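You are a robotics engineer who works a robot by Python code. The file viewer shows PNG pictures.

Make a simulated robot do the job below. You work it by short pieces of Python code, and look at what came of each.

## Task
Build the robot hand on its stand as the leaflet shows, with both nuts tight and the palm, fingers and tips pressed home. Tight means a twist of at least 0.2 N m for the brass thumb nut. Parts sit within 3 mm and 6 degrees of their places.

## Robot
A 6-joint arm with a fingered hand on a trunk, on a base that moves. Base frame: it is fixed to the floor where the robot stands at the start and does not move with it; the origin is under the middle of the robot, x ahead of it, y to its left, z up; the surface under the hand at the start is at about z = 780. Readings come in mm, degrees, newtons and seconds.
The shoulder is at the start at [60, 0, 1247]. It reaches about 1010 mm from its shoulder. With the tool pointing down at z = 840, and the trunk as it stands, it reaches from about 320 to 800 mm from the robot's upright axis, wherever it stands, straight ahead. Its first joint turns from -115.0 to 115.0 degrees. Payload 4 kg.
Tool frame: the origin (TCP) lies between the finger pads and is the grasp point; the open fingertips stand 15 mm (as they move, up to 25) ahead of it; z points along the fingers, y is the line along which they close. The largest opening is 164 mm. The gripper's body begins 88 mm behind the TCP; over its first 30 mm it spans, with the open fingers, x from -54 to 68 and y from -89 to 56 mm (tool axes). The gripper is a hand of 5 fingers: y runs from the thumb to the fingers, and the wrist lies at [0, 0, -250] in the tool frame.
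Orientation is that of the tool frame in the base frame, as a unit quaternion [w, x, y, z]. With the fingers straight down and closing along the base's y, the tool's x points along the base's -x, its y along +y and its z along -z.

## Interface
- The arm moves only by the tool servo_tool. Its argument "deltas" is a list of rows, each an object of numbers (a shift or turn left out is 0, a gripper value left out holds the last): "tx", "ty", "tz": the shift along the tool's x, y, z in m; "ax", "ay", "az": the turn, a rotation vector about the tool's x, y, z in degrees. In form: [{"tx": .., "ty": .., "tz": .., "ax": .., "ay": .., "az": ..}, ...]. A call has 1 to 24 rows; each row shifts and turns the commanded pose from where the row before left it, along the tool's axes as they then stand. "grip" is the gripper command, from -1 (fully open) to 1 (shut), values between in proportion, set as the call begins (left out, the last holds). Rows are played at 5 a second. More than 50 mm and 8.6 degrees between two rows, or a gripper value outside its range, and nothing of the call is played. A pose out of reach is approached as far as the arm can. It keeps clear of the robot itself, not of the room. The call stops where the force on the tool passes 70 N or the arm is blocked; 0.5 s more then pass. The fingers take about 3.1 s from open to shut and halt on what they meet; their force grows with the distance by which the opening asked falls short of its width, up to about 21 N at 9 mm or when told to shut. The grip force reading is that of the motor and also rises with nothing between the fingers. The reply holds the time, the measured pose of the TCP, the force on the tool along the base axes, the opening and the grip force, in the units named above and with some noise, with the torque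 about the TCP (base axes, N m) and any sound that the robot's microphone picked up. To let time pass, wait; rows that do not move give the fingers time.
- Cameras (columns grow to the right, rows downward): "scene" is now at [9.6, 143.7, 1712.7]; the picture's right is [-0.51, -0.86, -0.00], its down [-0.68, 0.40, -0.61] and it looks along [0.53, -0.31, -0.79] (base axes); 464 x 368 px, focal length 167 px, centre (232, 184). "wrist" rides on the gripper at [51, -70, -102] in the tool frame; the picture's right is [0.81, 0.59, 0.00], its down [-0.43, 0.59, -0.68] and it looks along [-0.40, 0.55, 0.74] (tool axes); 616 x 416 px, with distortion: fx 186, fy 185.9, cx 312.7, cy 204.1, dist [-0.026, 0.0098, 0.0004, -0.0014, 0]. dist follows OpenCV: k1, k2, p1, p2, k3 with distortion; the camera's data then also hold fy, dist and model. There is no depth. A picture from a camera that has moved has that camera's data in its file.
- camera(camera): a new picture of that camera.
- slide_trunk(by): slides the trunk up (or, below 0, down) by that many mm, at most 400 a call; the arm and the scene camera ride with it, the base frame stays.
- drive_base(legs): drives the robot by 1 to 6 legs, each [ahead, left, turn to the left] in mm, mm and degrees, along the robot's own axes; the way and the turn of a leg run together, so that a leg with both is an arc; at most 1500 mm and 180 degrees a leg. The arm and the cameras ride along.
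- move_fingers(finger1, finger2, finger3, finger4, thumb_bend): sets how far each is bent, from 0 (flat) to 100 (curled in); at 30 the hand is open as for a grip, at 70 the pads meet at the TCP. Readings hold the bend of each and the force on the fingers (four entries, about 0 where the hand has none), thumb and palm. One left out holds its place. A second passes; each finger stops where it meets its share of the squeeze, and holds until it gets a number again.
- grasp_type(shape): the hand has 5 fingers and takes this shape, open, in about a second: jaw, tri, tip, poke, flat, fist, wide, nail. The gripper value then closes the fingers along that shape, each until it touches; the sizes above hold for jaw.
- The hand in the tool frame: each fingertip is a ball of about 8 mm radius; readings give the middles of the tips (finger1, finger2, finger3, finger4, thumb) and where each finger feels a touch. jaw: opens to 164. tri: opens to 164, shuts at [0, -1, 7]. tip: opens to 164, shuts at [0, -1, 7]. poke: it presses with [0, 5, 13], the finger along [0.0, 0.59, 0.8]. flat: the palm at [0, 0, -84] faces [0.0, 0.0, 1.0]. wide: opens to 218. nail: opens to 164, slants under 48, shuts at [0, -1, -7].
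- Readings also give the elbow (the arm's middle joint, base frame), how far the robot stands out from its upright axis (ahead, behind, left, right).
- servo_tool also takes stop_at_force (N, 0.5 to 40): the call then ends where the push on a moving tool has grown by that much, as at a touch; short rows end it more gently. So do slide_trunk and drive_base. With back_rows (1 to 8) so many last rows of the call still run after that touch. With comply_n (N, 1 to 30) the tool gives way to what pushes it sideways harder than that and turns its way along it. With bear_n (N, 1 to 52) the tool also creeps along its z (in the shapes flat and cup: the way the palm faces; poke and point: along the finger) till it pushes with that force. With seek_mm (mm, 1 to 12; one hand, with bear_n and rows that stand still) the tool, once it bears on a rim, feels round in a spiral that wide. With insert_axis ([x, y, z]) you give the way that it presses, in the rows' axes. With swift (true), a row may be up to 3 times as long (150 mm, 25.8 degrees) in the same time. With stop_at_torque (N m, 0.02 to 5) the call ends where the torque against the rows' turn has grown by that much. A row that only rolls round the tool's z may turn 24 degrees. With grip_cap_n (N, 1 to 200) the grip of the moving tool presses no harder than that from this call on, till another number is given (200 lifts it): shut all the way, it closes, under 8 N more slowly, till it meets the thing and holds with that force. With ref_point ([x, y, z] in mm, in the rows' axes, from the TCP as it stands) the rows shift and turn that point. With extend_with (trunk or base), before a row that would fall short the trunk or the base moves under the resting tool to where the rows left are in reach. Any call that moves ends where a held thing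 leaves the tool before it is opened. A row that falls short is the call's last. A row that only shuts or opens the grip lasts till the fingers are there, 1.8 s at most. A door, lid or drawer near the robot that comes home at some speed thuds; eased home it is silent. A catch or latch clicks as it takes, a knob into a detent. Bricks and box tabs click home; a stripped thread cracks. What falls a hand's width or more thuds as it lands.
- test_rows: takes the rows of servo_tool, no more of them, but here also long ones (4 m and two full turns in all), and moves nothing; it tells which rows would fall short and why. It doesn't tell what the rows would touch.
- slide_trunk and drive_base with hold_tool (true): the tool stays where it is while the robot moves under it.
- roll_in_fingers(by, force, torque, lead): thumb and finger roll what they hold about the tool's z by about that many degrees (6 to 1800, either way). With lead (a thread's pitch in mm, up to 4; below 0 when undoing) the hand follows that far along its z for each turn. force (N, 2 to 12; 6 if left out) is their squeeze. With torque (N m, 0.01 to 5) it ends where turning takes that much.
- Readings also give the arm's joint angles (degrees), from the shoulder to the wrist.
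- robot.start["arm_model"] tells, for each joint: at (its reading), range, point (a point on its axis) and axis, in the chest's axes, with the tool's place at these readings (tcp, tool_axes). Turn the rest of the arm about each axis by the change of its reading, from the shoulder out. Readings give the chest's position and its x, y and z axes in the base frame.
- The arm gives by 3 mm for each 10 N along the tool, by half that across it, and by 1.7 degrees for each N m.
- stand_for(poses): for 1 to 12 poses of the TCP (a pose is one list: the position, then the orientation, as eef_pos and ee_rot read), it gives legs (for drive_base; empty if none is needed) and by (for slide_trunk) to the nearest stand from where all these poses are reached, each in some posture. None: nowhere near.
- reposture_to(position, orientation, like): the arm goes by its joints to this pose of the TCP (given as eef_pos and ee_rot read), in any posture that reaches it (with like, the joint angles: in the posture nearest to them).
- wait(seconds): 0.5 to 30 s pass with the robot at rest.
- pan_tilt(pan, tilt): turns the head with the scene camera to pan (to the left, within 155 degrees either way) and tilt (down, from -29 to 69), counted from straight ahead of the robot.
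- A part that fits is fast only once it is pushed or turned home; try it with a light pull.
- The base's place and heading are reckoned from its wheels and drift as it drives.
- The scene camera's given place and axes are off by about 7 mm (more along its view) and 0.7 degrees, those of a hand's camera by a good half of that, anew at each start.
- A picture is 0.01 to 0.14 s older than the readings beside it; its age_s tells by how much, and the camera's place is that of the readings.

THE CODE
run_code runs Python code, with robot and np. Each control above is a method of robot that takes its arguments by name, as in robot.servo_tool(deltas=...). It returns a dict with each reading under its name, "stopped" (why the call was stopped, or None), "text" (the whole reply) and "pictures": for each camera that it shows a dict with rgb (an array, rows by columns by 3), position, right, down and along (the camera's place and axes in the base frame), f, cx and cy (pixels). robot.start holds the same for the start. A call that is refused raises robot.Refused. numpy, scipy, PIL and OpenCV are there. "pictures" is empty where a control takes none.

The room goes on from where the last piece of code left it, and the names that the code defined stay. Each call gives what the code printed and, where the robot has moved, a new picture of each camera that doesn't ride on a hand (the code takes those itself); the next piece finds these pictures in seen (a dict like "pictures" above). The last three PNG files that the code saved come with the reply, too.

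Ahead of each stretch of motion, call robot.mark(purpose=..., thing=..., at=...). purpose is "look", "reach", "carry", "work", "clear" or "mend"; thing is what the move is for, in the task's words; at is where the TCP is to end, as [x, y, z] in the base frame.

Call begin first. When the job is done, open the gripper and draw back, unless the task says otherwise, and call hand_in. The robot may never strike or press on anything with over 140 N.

Request:
begin()

```text
The code runs in /workdir/runs/start0.
time: 0.0
eef_pos: [318.1, -410.1, 1122.3]
ee_rot: [0.0, 0.0, 1.0, -0.001]
ft_force: [0.2, 0.2, -0.3]
torque: [0.02, -0.02, -0.01]
opening: 164.2
gripper_force: 0.0
shape: jaw
bend: [30.0, 30.0, 30.0, 30.0, 30.0]
finger forces: [0.1, 0.0, 0.1, 0.1, 0.0, 0.1]
fingertips: [[85.4, -28.3, 7.4], [52.6, 73.3, 7.5], [-52.5, 73.1, 6.8], [-84.3, -27.8, 7.4], [0.1, -90.2, 6.6]]
joint angles: [57.8, 15.5, 0.0, 110.0, 0.0, 54.5, -147.8]
elbow: [130.6, -111.0, 1572.9]
trunk travel left (down, up): [-775.0, 215.0]
robot x, y, heading: [-4.3, -0.3, 0.1]
stands out: [415.0, 308.0, 308.0, 509.0]
chest position: [0.9, -0.5, 1246.4]
chest axes: [[1.0, 0.0, -0.0005], [0.0, 1.0, 0.0005], [0.0005, -0.0005, 1.0]]
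head pan, tilt: [-30.7, 52.3]
at 0 s; pictures: scene
```

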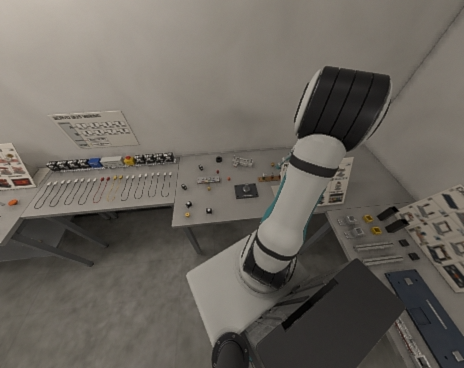

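```python
from PIL import Image
import json
print({k:v for k,v in robot.start.items() if k not in ('pictures','text')})
p=robot.start['pictures']['scene']
print({k:v for k,v in p.items() if k!='rgb'})
def save(pic,name,scale=2,crop=None):
    im=Image.fromarray(pic['rgb'] if isinstance(pic,dict) else pic)
    if crop: im=im.crop(crop)
    im=im.resize((int(im.width*scale),int(im.height*scale)),Image.LANCZOS); im.save(name)
save(p,'a.png',3)
r=robot.camera(camera='wrist'); w=r['pictures']['wrist']
print({k:v for k,v in w.items() if k!='rgb'})
save(w,'b.png',2)
```

```text
{'stopped': None, 'time': 0.0, 'eef_pos': [318.1, -410.1, 1122.3], 'ee_rot': [0.0, 0.0, 1.0, -0.001], 'ft_force': [0.2, 0.2, -0.3], 'torque': [0.02, -0.02, -0.01], 'opening': 164.2, 'gripper_force': 0.0, 'shape': 'jaw', 'bend': [30.0, 30.0, 30.0, 30.0, 30.0], 'finger forces': [0.1, 0.0, 0.1, 0.1, 0.0, 0.1], 'fingertips': [[85.4, -28.3, 7.4], [52.6, 73.3, 7.5], [-52.5, 73.1, 6.8], [-84.3, -27.8, 7.4], [0.1, -90.2, 6.6]], 'joint angles': [57.8, 15.5, 0.0, 110.0, 0.0, 54.5, -147.8], 'elbow': [130.6, -111.0, 1572.9], 'trunk travel left (down, up)': [-775.0, 215.0], 'robot x, y, heading': [-4.3, -0.3, 0.1], 'stands out': [415.0, 308.0, 308.0, 509.0], 'chest position': [0.9, -0.5, 1246.4], 'chest axes': [[1.0, 0.0, -0.0005], [0.0, 1.0, 0.0005], [0.0005, -0.0005, 1.0]], 'head pan, tilt': [-30.7, 52.3], 'arm_model': {'at': [57.83, 15.51, 0.0, 109.99, -0.01, 54.5, -147.82], 'range': [[-112.0, 112.0], [-18.0, 155.0], [0.0, 0.0], [2.0, 147.0], [-164.0, 164.0], [-81.0, 81.0], [-172.0, 172.0]], 'point': [[59.4, 0.6, -99.6], [59.3, 0.7, 0.4], [74.4, -23.2, 102.4], [129.4, -110.8, 330.0], [197.5, -219.1, 286.6], [316.8, -408.6, 127.2], [316.8, -408.6, 57.2]], 'axis': [[0.0005, -0.0005, -1.0], [0.8464, 0.5325, 0.0002],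 [0.0, 0.0, 0.0], [0.8464, 0.5325, 0.0002], [0.4338, -0.6894, -0.5801], [0.8464, 0.5326, 0.0], [0.0004, -0.0006, -1.0]], 'slides': [False, False, False, False, False, False, False], 'tcp': [316.9, -408.7, -122.8], 'tool_axes': [[-1.0, 0.0, -0.0004], [0.0, 1.0, -0.0006], [0.0004, -0.0006, -1.0]]}}
{'position': array([   9.6,  143.7, 1712.7]), 'right': array([-5.112e-01, -8.595e-01, -2.000e-04]), 'down': array([-0.68  ,  0.4046, -0.6115]), 'along': array([ 0.5256, -0.3124, -0.7913]), 'f': 167.0, 'cx': 232.0, 'cy': 184.0, 'age_s': 0.038}
{'position': array([ 266.4, -478.5, 1224.1]), 'right': array([-8.098e-01,  5.867e-01,  7.000e-04]), 'down': array([0.4323, 0.5958, 0.6769]), 'along': array([ 0.3967,  0.5485, -0.7361]), 'f': 186.0, 'cx': 312.7, 'cy': 204.1, 'fy': 185.9, 'dist': array([-0.026 ,  0.0098,  0.0004, -0.0014,  0.    ]), 'model': 'radial', 'age_s': 0.033}
at 0 s; pictures: a.png, b.png
```

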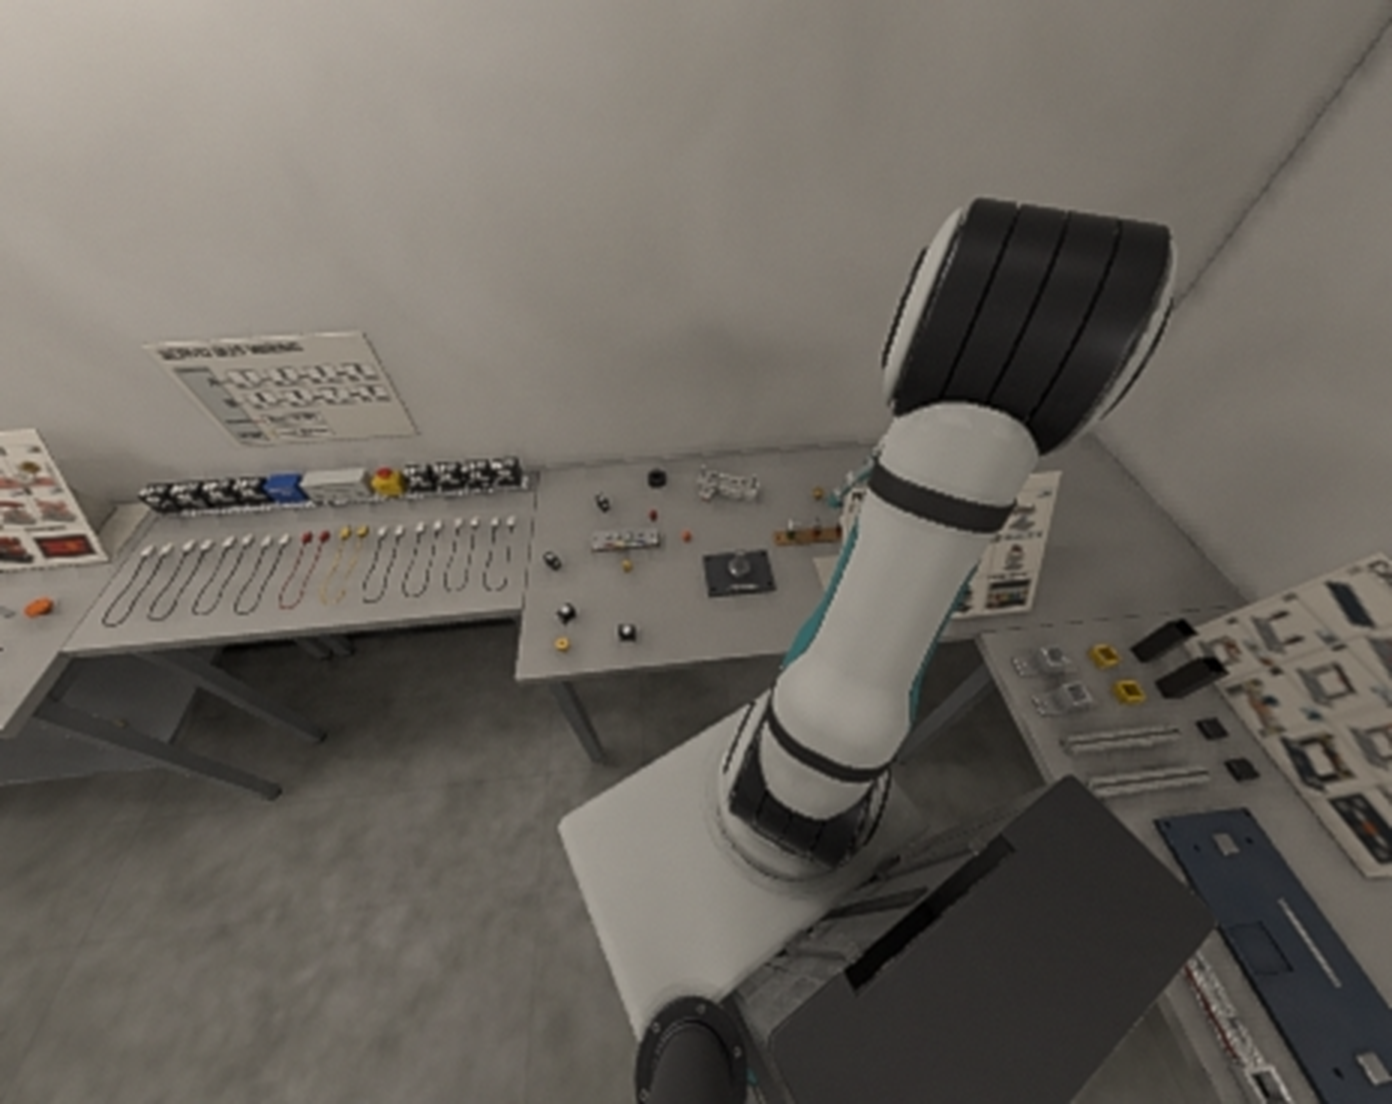

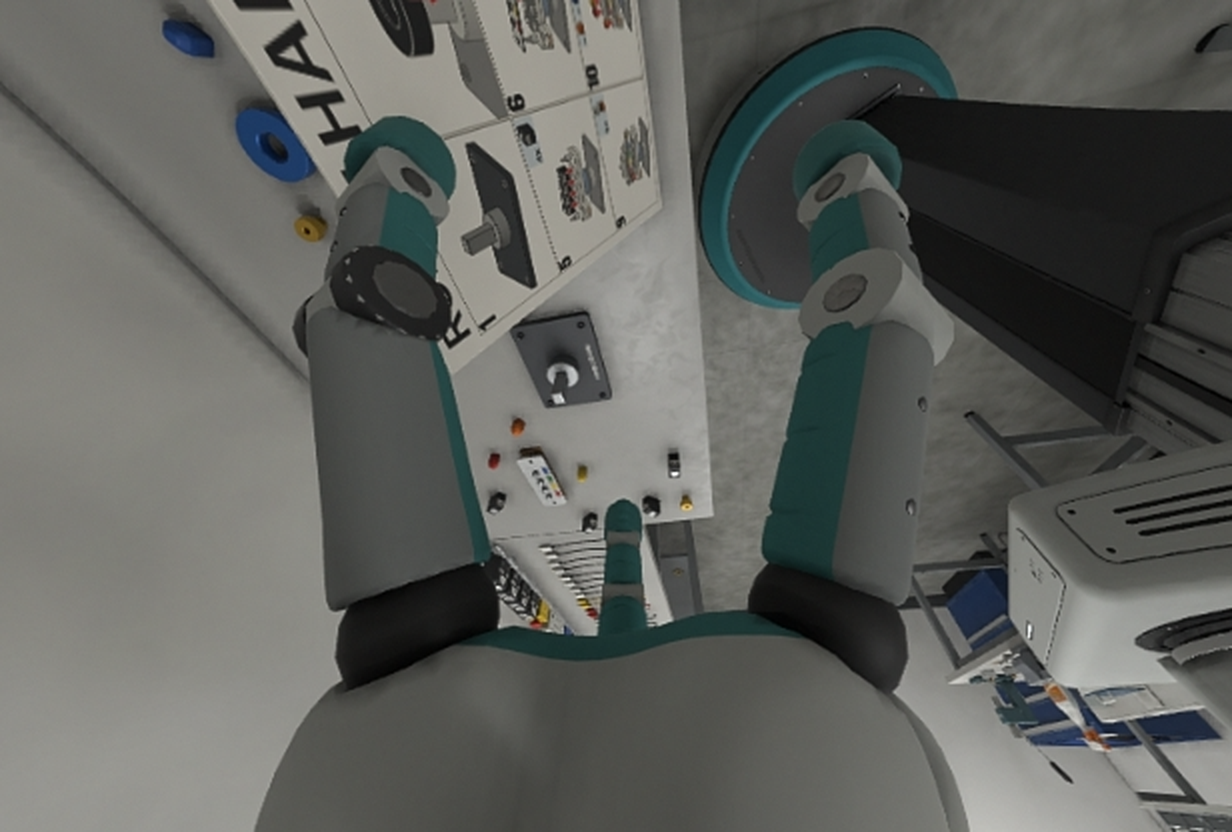

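```python
import cv2
from scipy.spatial.transform import Rotation as Rot
np.set_printoptions(precision=1,suppress=True,linewidth=150)
def ray(pic,u,v):
    if 'dist' in pic:
        K=np.array([[pic['f'],0,pic['cx']],[0,pic['fy'],pic['cy']],[0,0,1]])
        x,y=cv2.undistortPoints(np.array([[[u,v]]],float),K,np.array(pic['dist']))[0,0]
    else:
        x,y=(u-pic['cx'])/pic['f'],(v-pic['cy'])/pic['f']
    d=np.array(pic['right'])*x+np.array(pic['down'])*y+np.array(pic['along'])
    return np.array(pic['position'],float),d/np.linalg.norm(d)
def onz(pic,u,v,z=780):
    o,d=ray(pic,u,v); return o+d*(z-o[2])/d[2]
def proj(pic,P):
    P=np.atleast_2d(np.array(P,float))-pic['position']
    c=np.stack([P@pic['right'],P@pic['down'],P@pic['along']],1)
    x,y=c[:,0]/c[:,2],c[:,1]/c[:,2]
    if 'dist' in pic:
        k1,k2,p1,p2,k3=pic['dist']; r2=x*x+y*y; s=1+k1*r2+k2*r2*r2+k3*r2**3
        x,y=x*s+2*p1*x*y+p2*(r2+2*x*x),y*s+p1*(r2+2*y*y)+2*p2*x*y
    return np.stack([pic['f']*x+pic['cx'],pic.get('fy',pic['f'])*y+pic['cy']],1)
def tri(obs):
    A=np.zeros((3,3));b=np.zeros(3);R=[]
    for pic,u,v in obs:
        o,d=ray(pic,u,v);M=np.eye(3)-np.outer(d,d);A+=M;b+=M@o;R.append((o,M))
    P=np.linalg.solve(A,b)
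    return P,[round(float(np.linalg.norm(M@(P-o))),1) for o,M in R]
S0=p;W0=w
for n,(u,v) in dict(stand=(740,573),tl=(517,680),tback=(540,472),palm=(728,487),board=(625,541),wood=(800,537),blk=(657,479),leafL=(815,560),leafR=(1032,610),tr=(980,637),trb=(1090,435),y=(562,645)).items():
    print(n,onz(S0,u/3,v/3))
for n,(u,v) in dict(stand=(562,362),leafbl=(662,207),tcorner=(712,517),blue=(274,145),brass=(310,228),blue2=(188,38)).items():
    print(n,onz(W0,u/2,v/2))
save(S0,'a.png',8,(165,140,370,235))
im=Image.fromarray(W0['rgb']).crop((60,0,380,290)).rotate(-90,expand=True); save(np.array(im),'b.png',4)
```

```text
stand [ 525.9 -279.8  780. ]
tl [535.8 240.2 780. ]
tback [1076.5   -3.4  780. ]
palm [ 770.9 -406.2  780. ]
board [744.6 -95.5 780. ]
wood [ 540.3 -463.1  780. ]
blk [ 892.2 -260.7  780. ]
leafL [ 467.5 -450.2  780. ]
leafR [ 122.1 -767.1  780. ]
tr [ 135.1 -617.9  780. ]
trb [  415.6 -1413.3   780. ]
y [562.3 136.1 780. ]
stand [ 526.8 -275.8  780. ]
leafbl [ 298.6 -365.2  780. ]
tcorner [542.8 233.2 780. ]
blue [ 578.8 -638.7  780. ]
brass [ 631.4 -581.6  780. ]
blue2 [ 554.5 -710.3  780. ]
at 0 s; pictures: a.png, b.png
```

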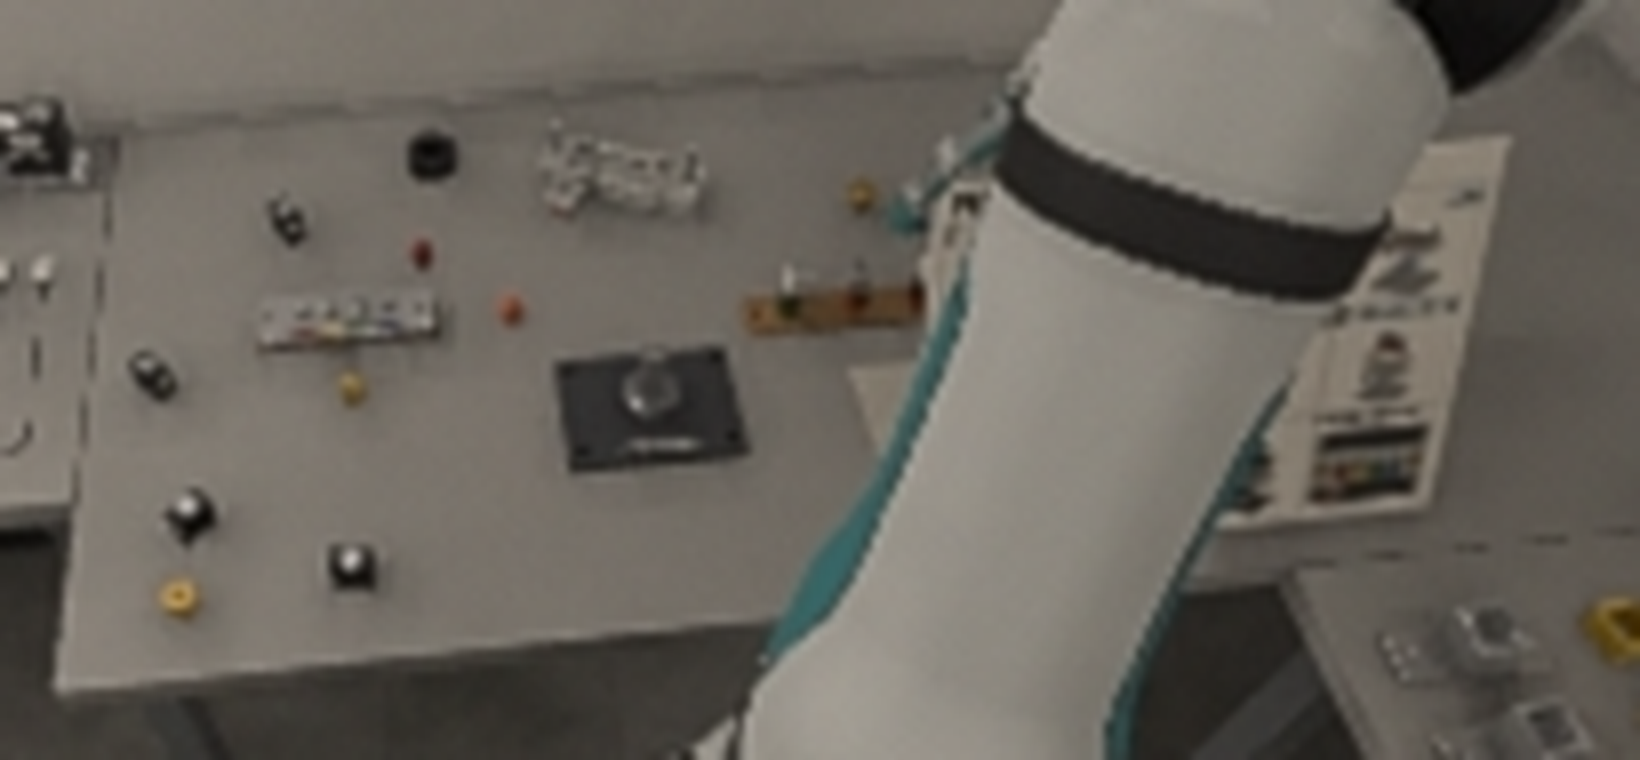

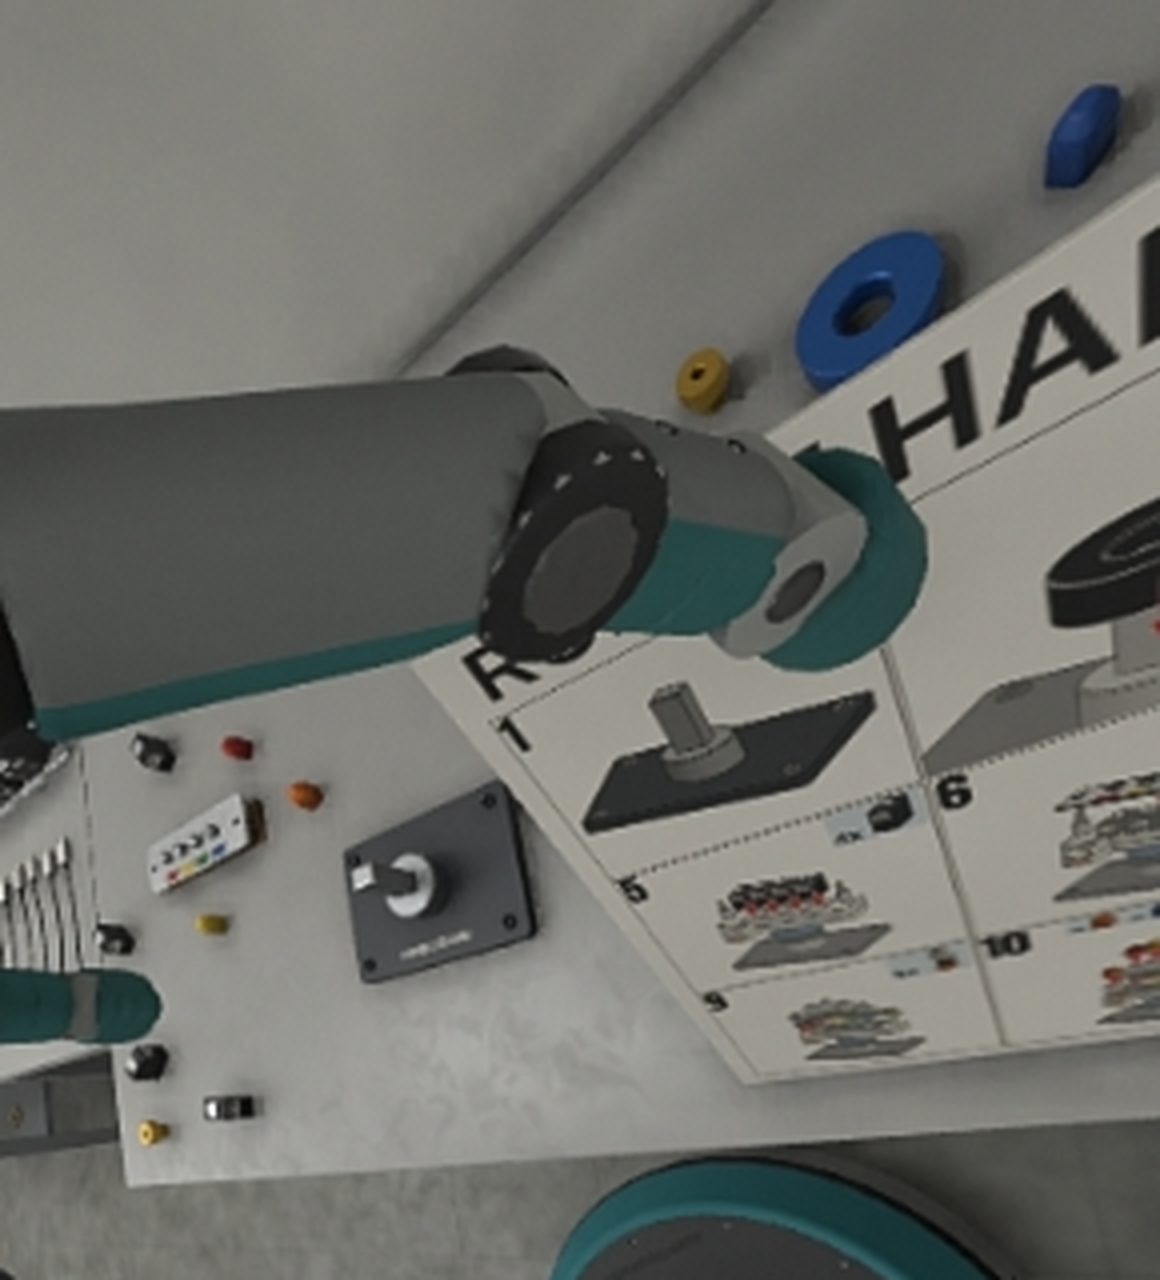

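```python
save(S0,'a.png',12,(265,145,365,220))
save(W0,'b.png',5,(150,0,360,210))
```

```text
at 0 s; pictures: a.png, b.png
```

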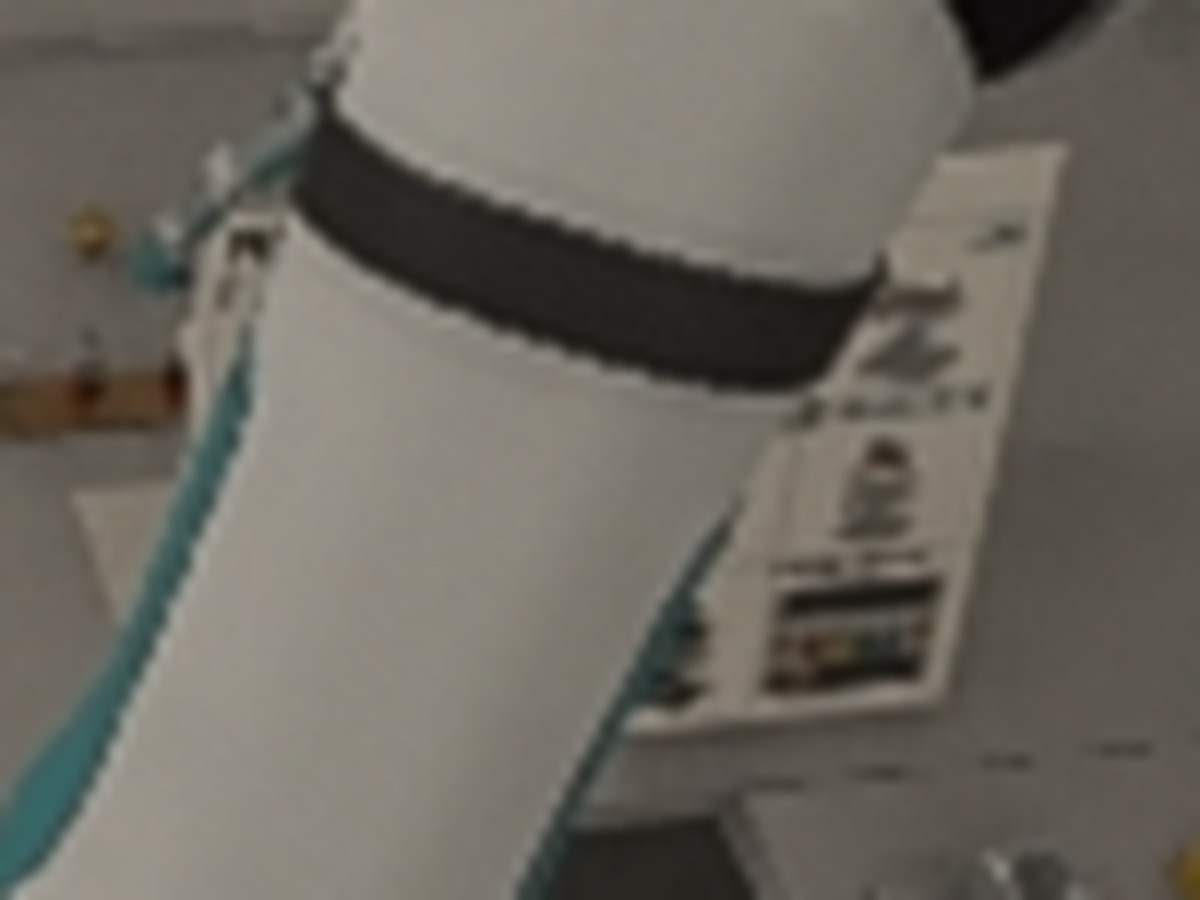

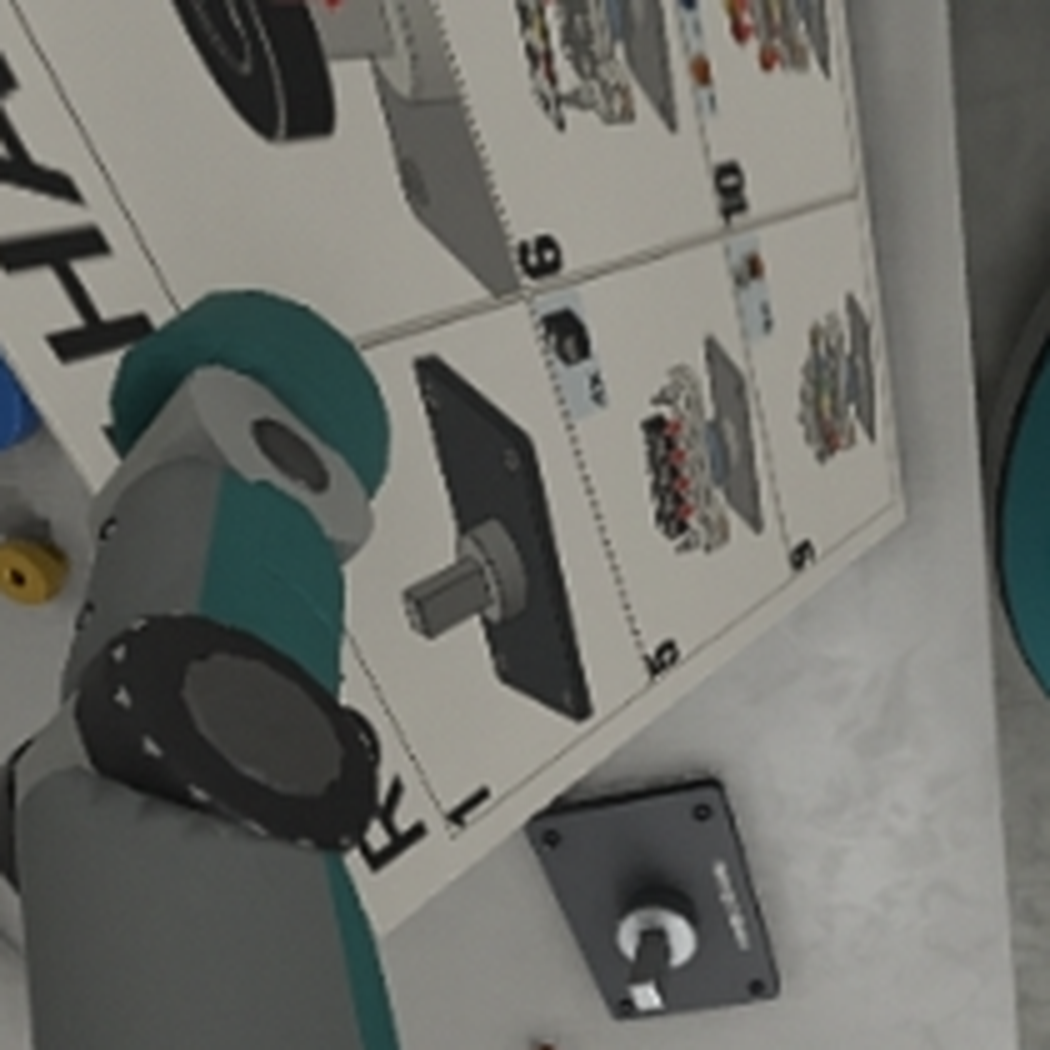

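```python
print(tri([(S0,265+215/12,145+215/12),(W0,226,187)]))
BL=onz(W0,150+905/5,517/5); BR=onz(S0,265+945/12,145+705/12); print(BL,BR,np.linalg.norm(BL-BR))
u=(BR-BL)/np.linalg.norm(BR-BL); print(u*100)
for z in (1000,1020,1040,1060,1080,1100):
    P=onz(S0,265+1068/12,145+145/12,z); Q=onz(W0,226,187,z); n=np.array([-u[1],u[0],0])
    print(z,P,(P-BR)@u,(P-BR)@n,Q,(Q-BL)@u,(Q-BL)@n)
```

```text
(array([ 427.1, -431.8, 1053.4]), [2.7, 2.7])
[ 298.5 -365.4  780. ] [ 120.9 -763.   780. ] 435.4797533723618
[-40.8 -91.3   0. ]
1000 [ 278.8 -890.6 1000. ] 52.06308603068728 196.1845016999958 [ 472.7 -417.1 1000. ] -23.834224445091593 180.10330096617116
1020 [ 271.3 -861.5 1020. ] 28.643372177279847 177.44994706538785 [ 454.3 -422.6 1020. ] -11.321598462844157 165.52825686057275
1040 [ 263.7 -832.5 1040. ] 5.223658323872439 158.71539243077987 [ 435.9 -428.  1040. ] 1.1910275194032263 150.9532127549743
1060 [ 256.2 -803.5 1060. ] -18.19605552953497 139.9808377961719 [ 417.5 -433.5 1060. ] 13.70365350165069 136.37816864937582
1080 [ 248.6 -774.5 1080. ] -41.61576938294239 121.24628316156397 [ 399. -439. 1080.] 26.216279483898095 121.80312454377732
1100 [ 241.1 -745.4 1100. ] -65.03548323634982 102.511728526956 [ 380.6 -444.5 1100. ] 38.72890546614548 107.22808043817888
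at 0 s; pictures: none, as the robot has not moved
```

```python
def Rq(q): return Rot.from_quat([q[1],q[2],q[3],q[0]]).as_matrix()
def qR(R):
    q=Rot.from_matrix(R).as_quat(); return [float(q[3]),float(q[0]),float(q[1]),float(q[2])]
def Rz(a): return Rot.from_euler('z',a,degrees=True).as_matrix()
def Rv(v,a): v=np.array(v,float); return Rot.from_rotvec(v/np.linalg.norm(v)*np.radians(a)).as_matrix()
RD=np.diag([-1.,1,-1])
def down(yaw): return Rz(yaw)@RD
last=dict(robot.start)
R0=Rq(last['ee_rot']);P0=np.array(last['eef_pos'])
CAMR=R0.T@np.stack([W0['right'],W0['down'],W0['along']],1); CAMP=R0.T@(W0['position']-P0)
print(np.round(CAMR,4).tolist(),CAMP)
AM=robot.start['arm_model']
def fk(q,chest=None,cax=None):
    T=np.eye(4)
    for i in range(7):
        a=np.array(AM['axis'][i])
        if np.linalg.norm(a)<.5: continue
        R=Rv(a,q[i]-AM['at'][i]);p=np.array(AM['point'][i]);M=np.eye(4);M[:3,:3]=R;M[:3,3]=p-R@p;T=T@M
    P=T[:3,:3]@np.array(AM['tcp'])+T[:3,3];R=T[:3,:3]@np.array(AM['tool_axes']).T
    C=np.array(last['chest axes'] if cax is None else cax).T;c=np.array(last['chest position'] if chest is None else chest)
    return C@P+c,C@R
from scipy.optimize import least_squares
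def ik(P,R,q0=None,chest=None,cax=None):
    q0=np.array(last['joint angles'] if q0 is None else q0,float);idx=[0,1,3,4,5,6]
    def f(x):
        q=q0.copy();q[idx]=x;p,r=fk(q,chest,cax)
        return np.r_[p-P,np.degrees(Rot.from_matrix(r@R.T).as_rotvec())*4]
    s=least_squares(f,q0[idx]);q=q0.copy();q[idx]=s.x
    return q,round(float(np.linalg.norm(s.fun)),1)
def pose(): return np.array(last['eef_pos'],float),Rq(last['ee_rot'])
def mkrows(way,start=None,step=45,astep=8):
    P,R=pose() if start is None else start
    rows=[]
    for wp in way:
        P1,R1=np.array(wp[0],float),(R if wp[1] is None else wp[1]); st=wp[2] if len(wp)>2 else step
        rv=Rot.from_matrix(R.T@R1).as_rotvec();n=max(1,int(np.ceil(max(np.linalg.norm(P1-P)/st,np.degrees(np.linalg.norm(rv))/astep)-1e-6)))
        dR=Rot.from_rotvec(rv/n).as_matrix();dp=(P1-P)/n;a=np.degrees(rv/n)
        for k in range(n):
            t=R.T@dp/1000
            rows.append(dict(tx=float(t[0]),ty=float(t[1]),tz=float(t[2]),ax=float(a[0]),ay=float(a[1]),az=float(a[2])));R=R@dR
        P=P1
    return rows
def show(r):
    print({k:r.get(k) for k in ('time','stopped','eef_pos','ft_force','torque','opening','gripper_force','finger forces','joint angles')})
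    extra=[l for l in r['text'].split('\n') if l.split(':')[0] not in r]
    if extra: print('  >>',extra)
def upd(r,q=False):
    global last
    last=dict(last);last.update({k:v for k,v in r.items() if k!='pictures'})
    if not q: show(r)
    return r
def cam(n='wrist'):
    r=robot.camera(camera=n);p=r['pictures'][n];p['tcp']=pose();return p
LO=np.array([298.5,-365.4,780]);LU=np.array([-.408,-.913,0]);LV=np.array([.913*.5,-.408*.5,.866]);LN=np.cross(LU,LV)
print(LN*100)
def viewpose(target,dist,az,el,up=23):
    d=np.array([np.cos(np.radians(el))*np.cos(np.radians(az)),np.cos(np.radians(el))*np.sin(np.radians(az)),-np.sin(np.radians(el))])
    right=np.array([-np.sin(np.radians(az)),np.cos(np.radians(az)),0]);dn=np.cross(d,right)
    al=d*np.cos(np.radians(up))+dn*np.sin(np.radians(up));dn=np.cross(al,right)
    R=np.stack([right,dn,al],1)@CAMR.T; R=Rot.from_matrix(R).as_matrix()
    return target-d*dist-R@CAMP,R
for uu in (110,218,325):
  for dist in (220,300):
    P,R=viewpose(LO+LU*uu+LV*140,dist,-24,40)
    tips=np.array([[121,-35,-10],[70,97,-10],[-70,97,-10],[-121,-35,-10],[0,-117,-10],[0,-90,10],[53,73,10],[-53,73,10]])@R.T+P
    print(uu,dist,P,R[:,2]*100,ik(P,R),((tips-LO)@LN).min(),tips[:,2].min())
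```

```text
[[0.8098, -0.4323, -0.3967], [0.5867, 0.5944, 0.55], [-0.0019, -0.6781, 0.735]] [  51.7  -68.6 -101.7]
[-79.1  35.3  50. ]
110 220 [ 277.4 -478.5  998.2] [ 46.  -20.7 -86.3] (array([  76.5,   27.7,    0. ,  121.5,   66. ,   25.9, -147.9]), 0.0) 32.42788666166572 952.9024412509614
110 300 [ 221.5 -453.6 1049.6] [ 46.  -20.7 -86.3] (array([  83.5,   16.8,    0. ,  127.9,   56.5,   31.3, -143.7]), 0.0) 111.2126239807658 1004.3254500258846
218 220 [ 233.4 -577.1  998.2] [ 46.  -20.7 -86.3] (array([  83.7,   37.2,    0. ,  103.8,   51.7,   33.6, -138.3]), 0.0) 32.42788666166576 952.9024412509614
218 300 [ 177.4 -552.2 1049.6] [ 46.  -20.7 -86.3] (array([  89.8,   28.2,    0. ,  109.8,   47.3,   38.7, -138.6]), 0.0) 111.21262398076587 1004.3254500258846
325 220 [ 189.7 -674.8  998.2] [ 46.  -20.7 -86.3] (array([  88.7,   49. ,    0. ,   81.8,   41.7,   43.2, -130.1]), 0.0) 32.42788666166576 952.9024412509614
325 300 [ 133.7 -649.9 1049.6] [ 46.  -20.7 -86.3] (array([  94. ,   40.8,    0. ,   87.9,   40. ,   47.4, -132.6]), 0.0) 111.21262398076585 1004.3254500258846
at 0 s; pictures: none, as the robot has not moved
```

```python
HP=np.array([[121,-35,-10],[70,97,-10],[-70,97,-10],[-121,-35,-10],[0,-117,-10],[0,-90,15],[53,73,15],[-53,73,15],[86,-28,15],[-86,-28,15]])
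def play(way,q=False,step=45,astep=8,start=None,**kw):
    rows=mkrows(way,step=step,astep=astep,start=start)
    assert len(rows)<=24,len(rows)
    return upd(robot.servo_tool(deltas=rows,**kw),q)
def trace(rows,start=None):
    P,R=pose() if start is None else start;out=[]
    for r in rows:
        P=P+R@np.array([r['tx'],r['ty'],r['tz']])*1000;R=R@Rot.from_rotvec([r['ax'],r['ay'],r['az']],degrees=True).as_matrix();out.append((P,R))
    return out
P,R=viewpose(LO+LU*320+LV*140,260,-24,40)
Rm=Rot.from_matrix(R0)*Rot.from_rotvec(Rot.from_matrix(R0.T@R).as_rotvec()*.55)
way=[((215,-540,1100),Rm.as_matrix()),(P,R)]
rows=mkrows(way)
for p_,r_ in trace(rows):
    t=HP@r_.T+p_; print(p_,round(((t-LO)@LN).min()),round(t[:,2].min()))
print(robot.test_rows(deltas=rows)['text'])
```

```text
[ 300.9 -431.8 1118.6] 43 1099
[ 283.7 -453.4 1114.9] 51 1091
[ 266.6 -475.  1111.1] 60 1082
[ 249.4 -496.7 1107.4] 71 1074
[ 232.2 -518.3 1103.7] 83 1067
[ 215. -540. 1100.] 96 1060
[ 204.8 -563.6 1084.8] 96 1041
[ 194.5 -587.1 1069.6] 87 1024
[ 184.3 -610.7 1054.4] 80 1007
[ 174.  -634.2 1039.2] 73 990
[ 163.8 -657.8 1023.9] 67 974
every row is in reach
fingertips at the last pose, as now bent (base frame): [[131.0, -585.0, 982.0], [224.0, -590.0, 1033.0], [238.0, -690.0, 1064.0], [153.0, -746.0, 1032.0], [87.0, -681.0, 982.0]]
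at 0 s; pictures: scene
```

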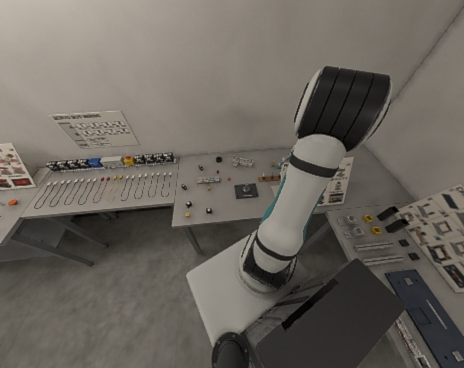

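```python
robot.mark(purpose='look',thing='leaflet',at=[float(x) for x in P])
upd(robot.grasp_type(shape='wide'))
play(way)
W1=cam();S1=cam('scene')
def rect(pic,O,U,V,ur,vr,s=3,interp=cv2.INTER_CUBIC):
    uu,vv=np.meshgrid(np.arange(ur[0],ur[1],1/s),np.arange(vr[1],vr[0],-1/s))
    X=np.array(O)+uu.reshape(-1,1)*np.array(U)+vv.reshape(-1,1)*np.array(V)
    m=proj(pic,X).astype(np.float32)-0.5*0
    return cv2.remap(pic['rgb'],m[:,0].reshape(uu.shape),m[:,1].reshape(uu.shape),interp)
save(np.rot90(W1['rgb'],2),'a.png',2)
save(rect(W1,LO,LU,LV,(-20,460),(-20,330),3),'b.png',1)
```

```text
{'time': 0.9, 'stopped': None, 'eef_pos': [317.8, -410.3, 1122.7], 'ft_force': [-0.7, 0.4, -0.4], 'torque': [0.01, 0.01, 0.02], 'opening': 217.7, 'gripper_force': 0.0, 'finger forces': [0.0, 0.1, 0.0, 0.0, 0.0, 0.1], 'joint angles': [57.9, 15.5, 0.0, 110.0, 0.0, 54.6, -147.8]}
{'time': 3.7, 'stopped': None, 'eef_pos': [165.8, -657.2, 1023.5], 'ft_force': [0.0, -0.1, 0.0], 'torque': [-0.01, 0.01, 0.0], 'opening': 217.8, 'gripper_force': 0.0, 'finger forces': [0.0, 0.1, 0.0, 0.0, 0.0, 0.0], 'joint angles': [90.9, 43.8, 0.0, 86.9, 41.5, 44.4, -132.0]}
at 4 s; pictures: scene, a.png, b.png
```

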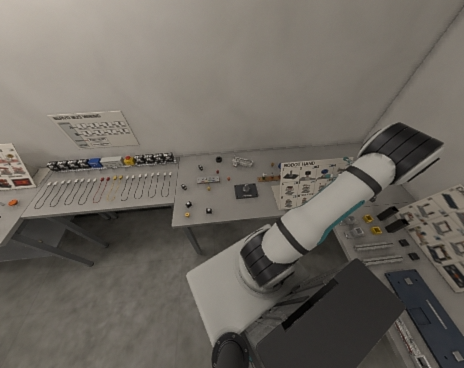

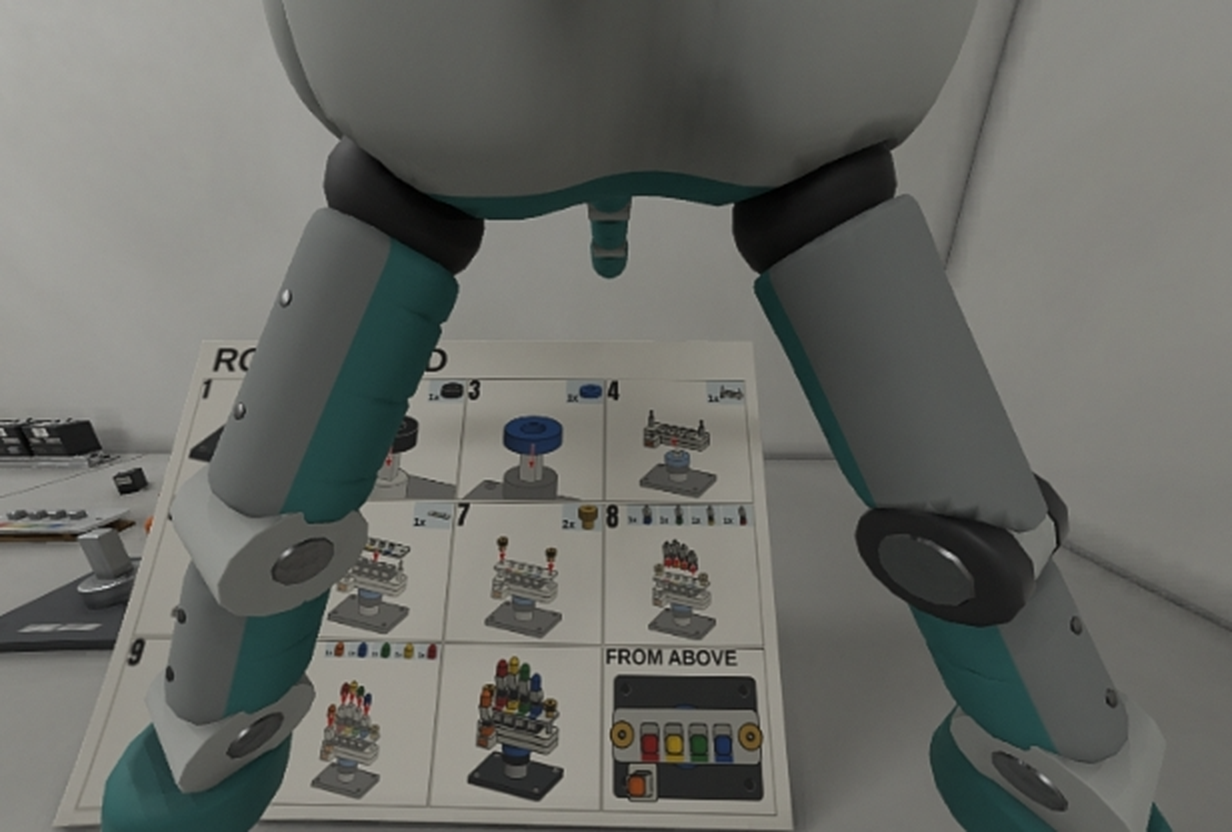

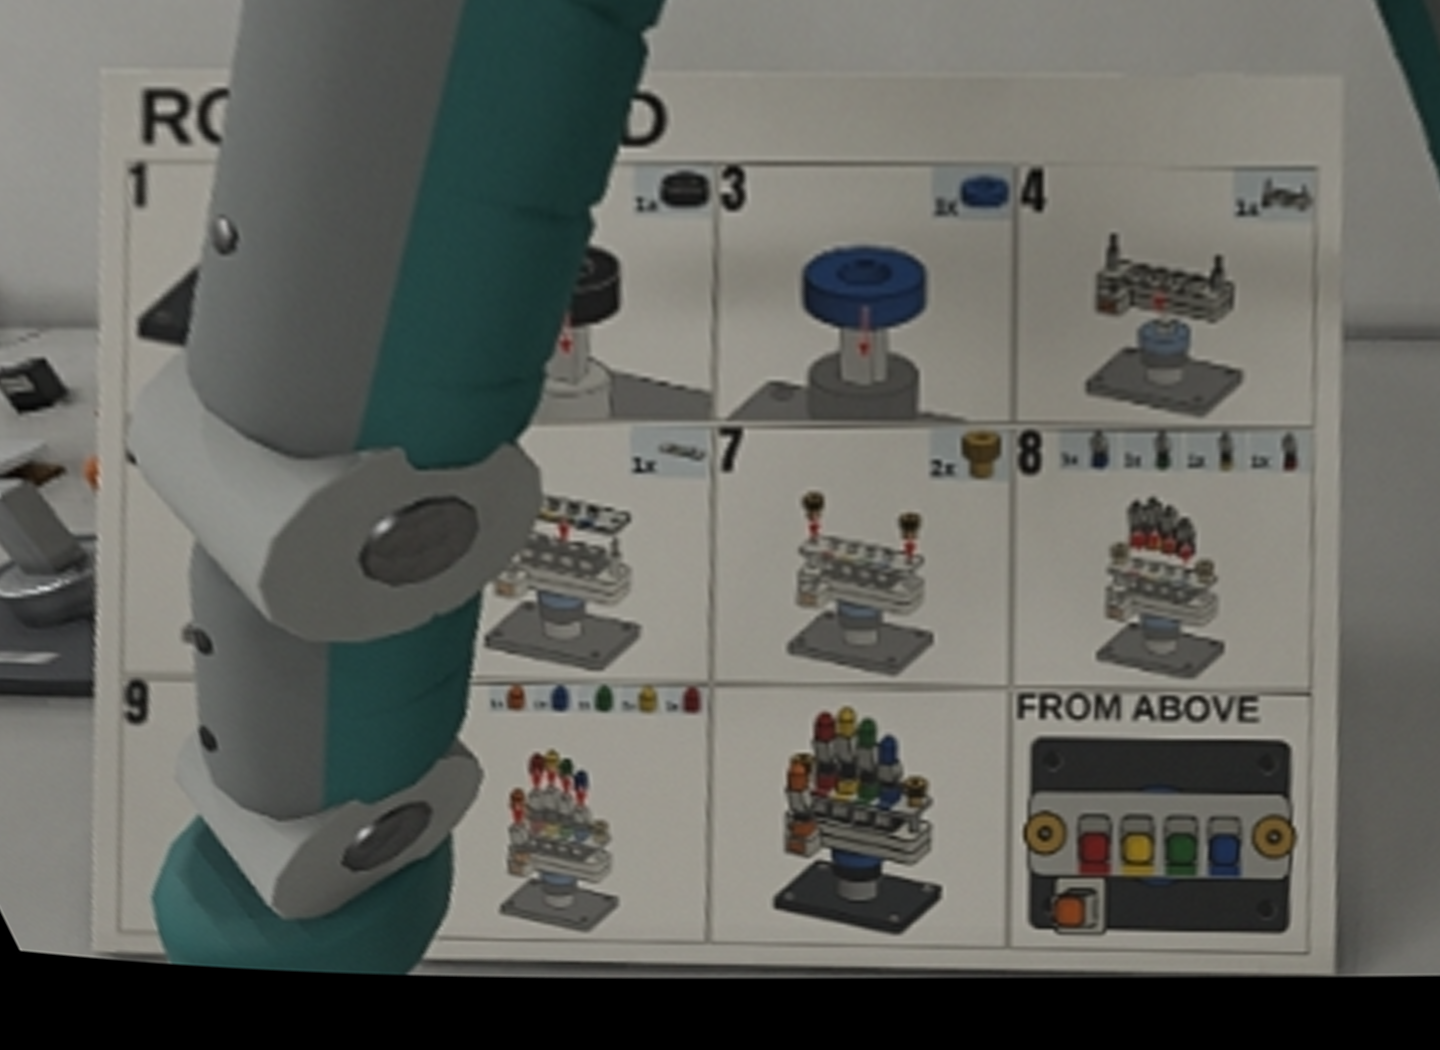

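```python
def camavg(n='wrist',k=5):
    ps=[cam(n) for _ in range(k)];p=dict(ps[0]);p['rgb']=np.mean([x['rgb'] for x in ps],0).round().astype(np.uint8)
    for key in ('position','right','down','along'): p[key]=np.mean([x[key] for x in ps],0)
    return p
def enh(a,g=1.5,sh=0.8,sig=3):
    a=a.astype(np.float32)*g;b=cv2.GaussianBlur(a,(0,0),sig);return np.clip(a+sh*(a-b),0,255).astype(np.uint8)
W1=camavg()
save(enh(rect(W1,LO,LU,LV,(215,425),(-5,95),7),sig=6),'a.png',1)
save(enh(rect(W1,LO,LU,LV,(215,425),(85,270),7),sig=6),'b.png',1)
S1=camavg('scene');save(enh(S1['rgb'],1.4,.6,1),'c.png',8,(165,140,330,235))
```

```text
at 4 s; pictures: a.png, b.png, c.png
```

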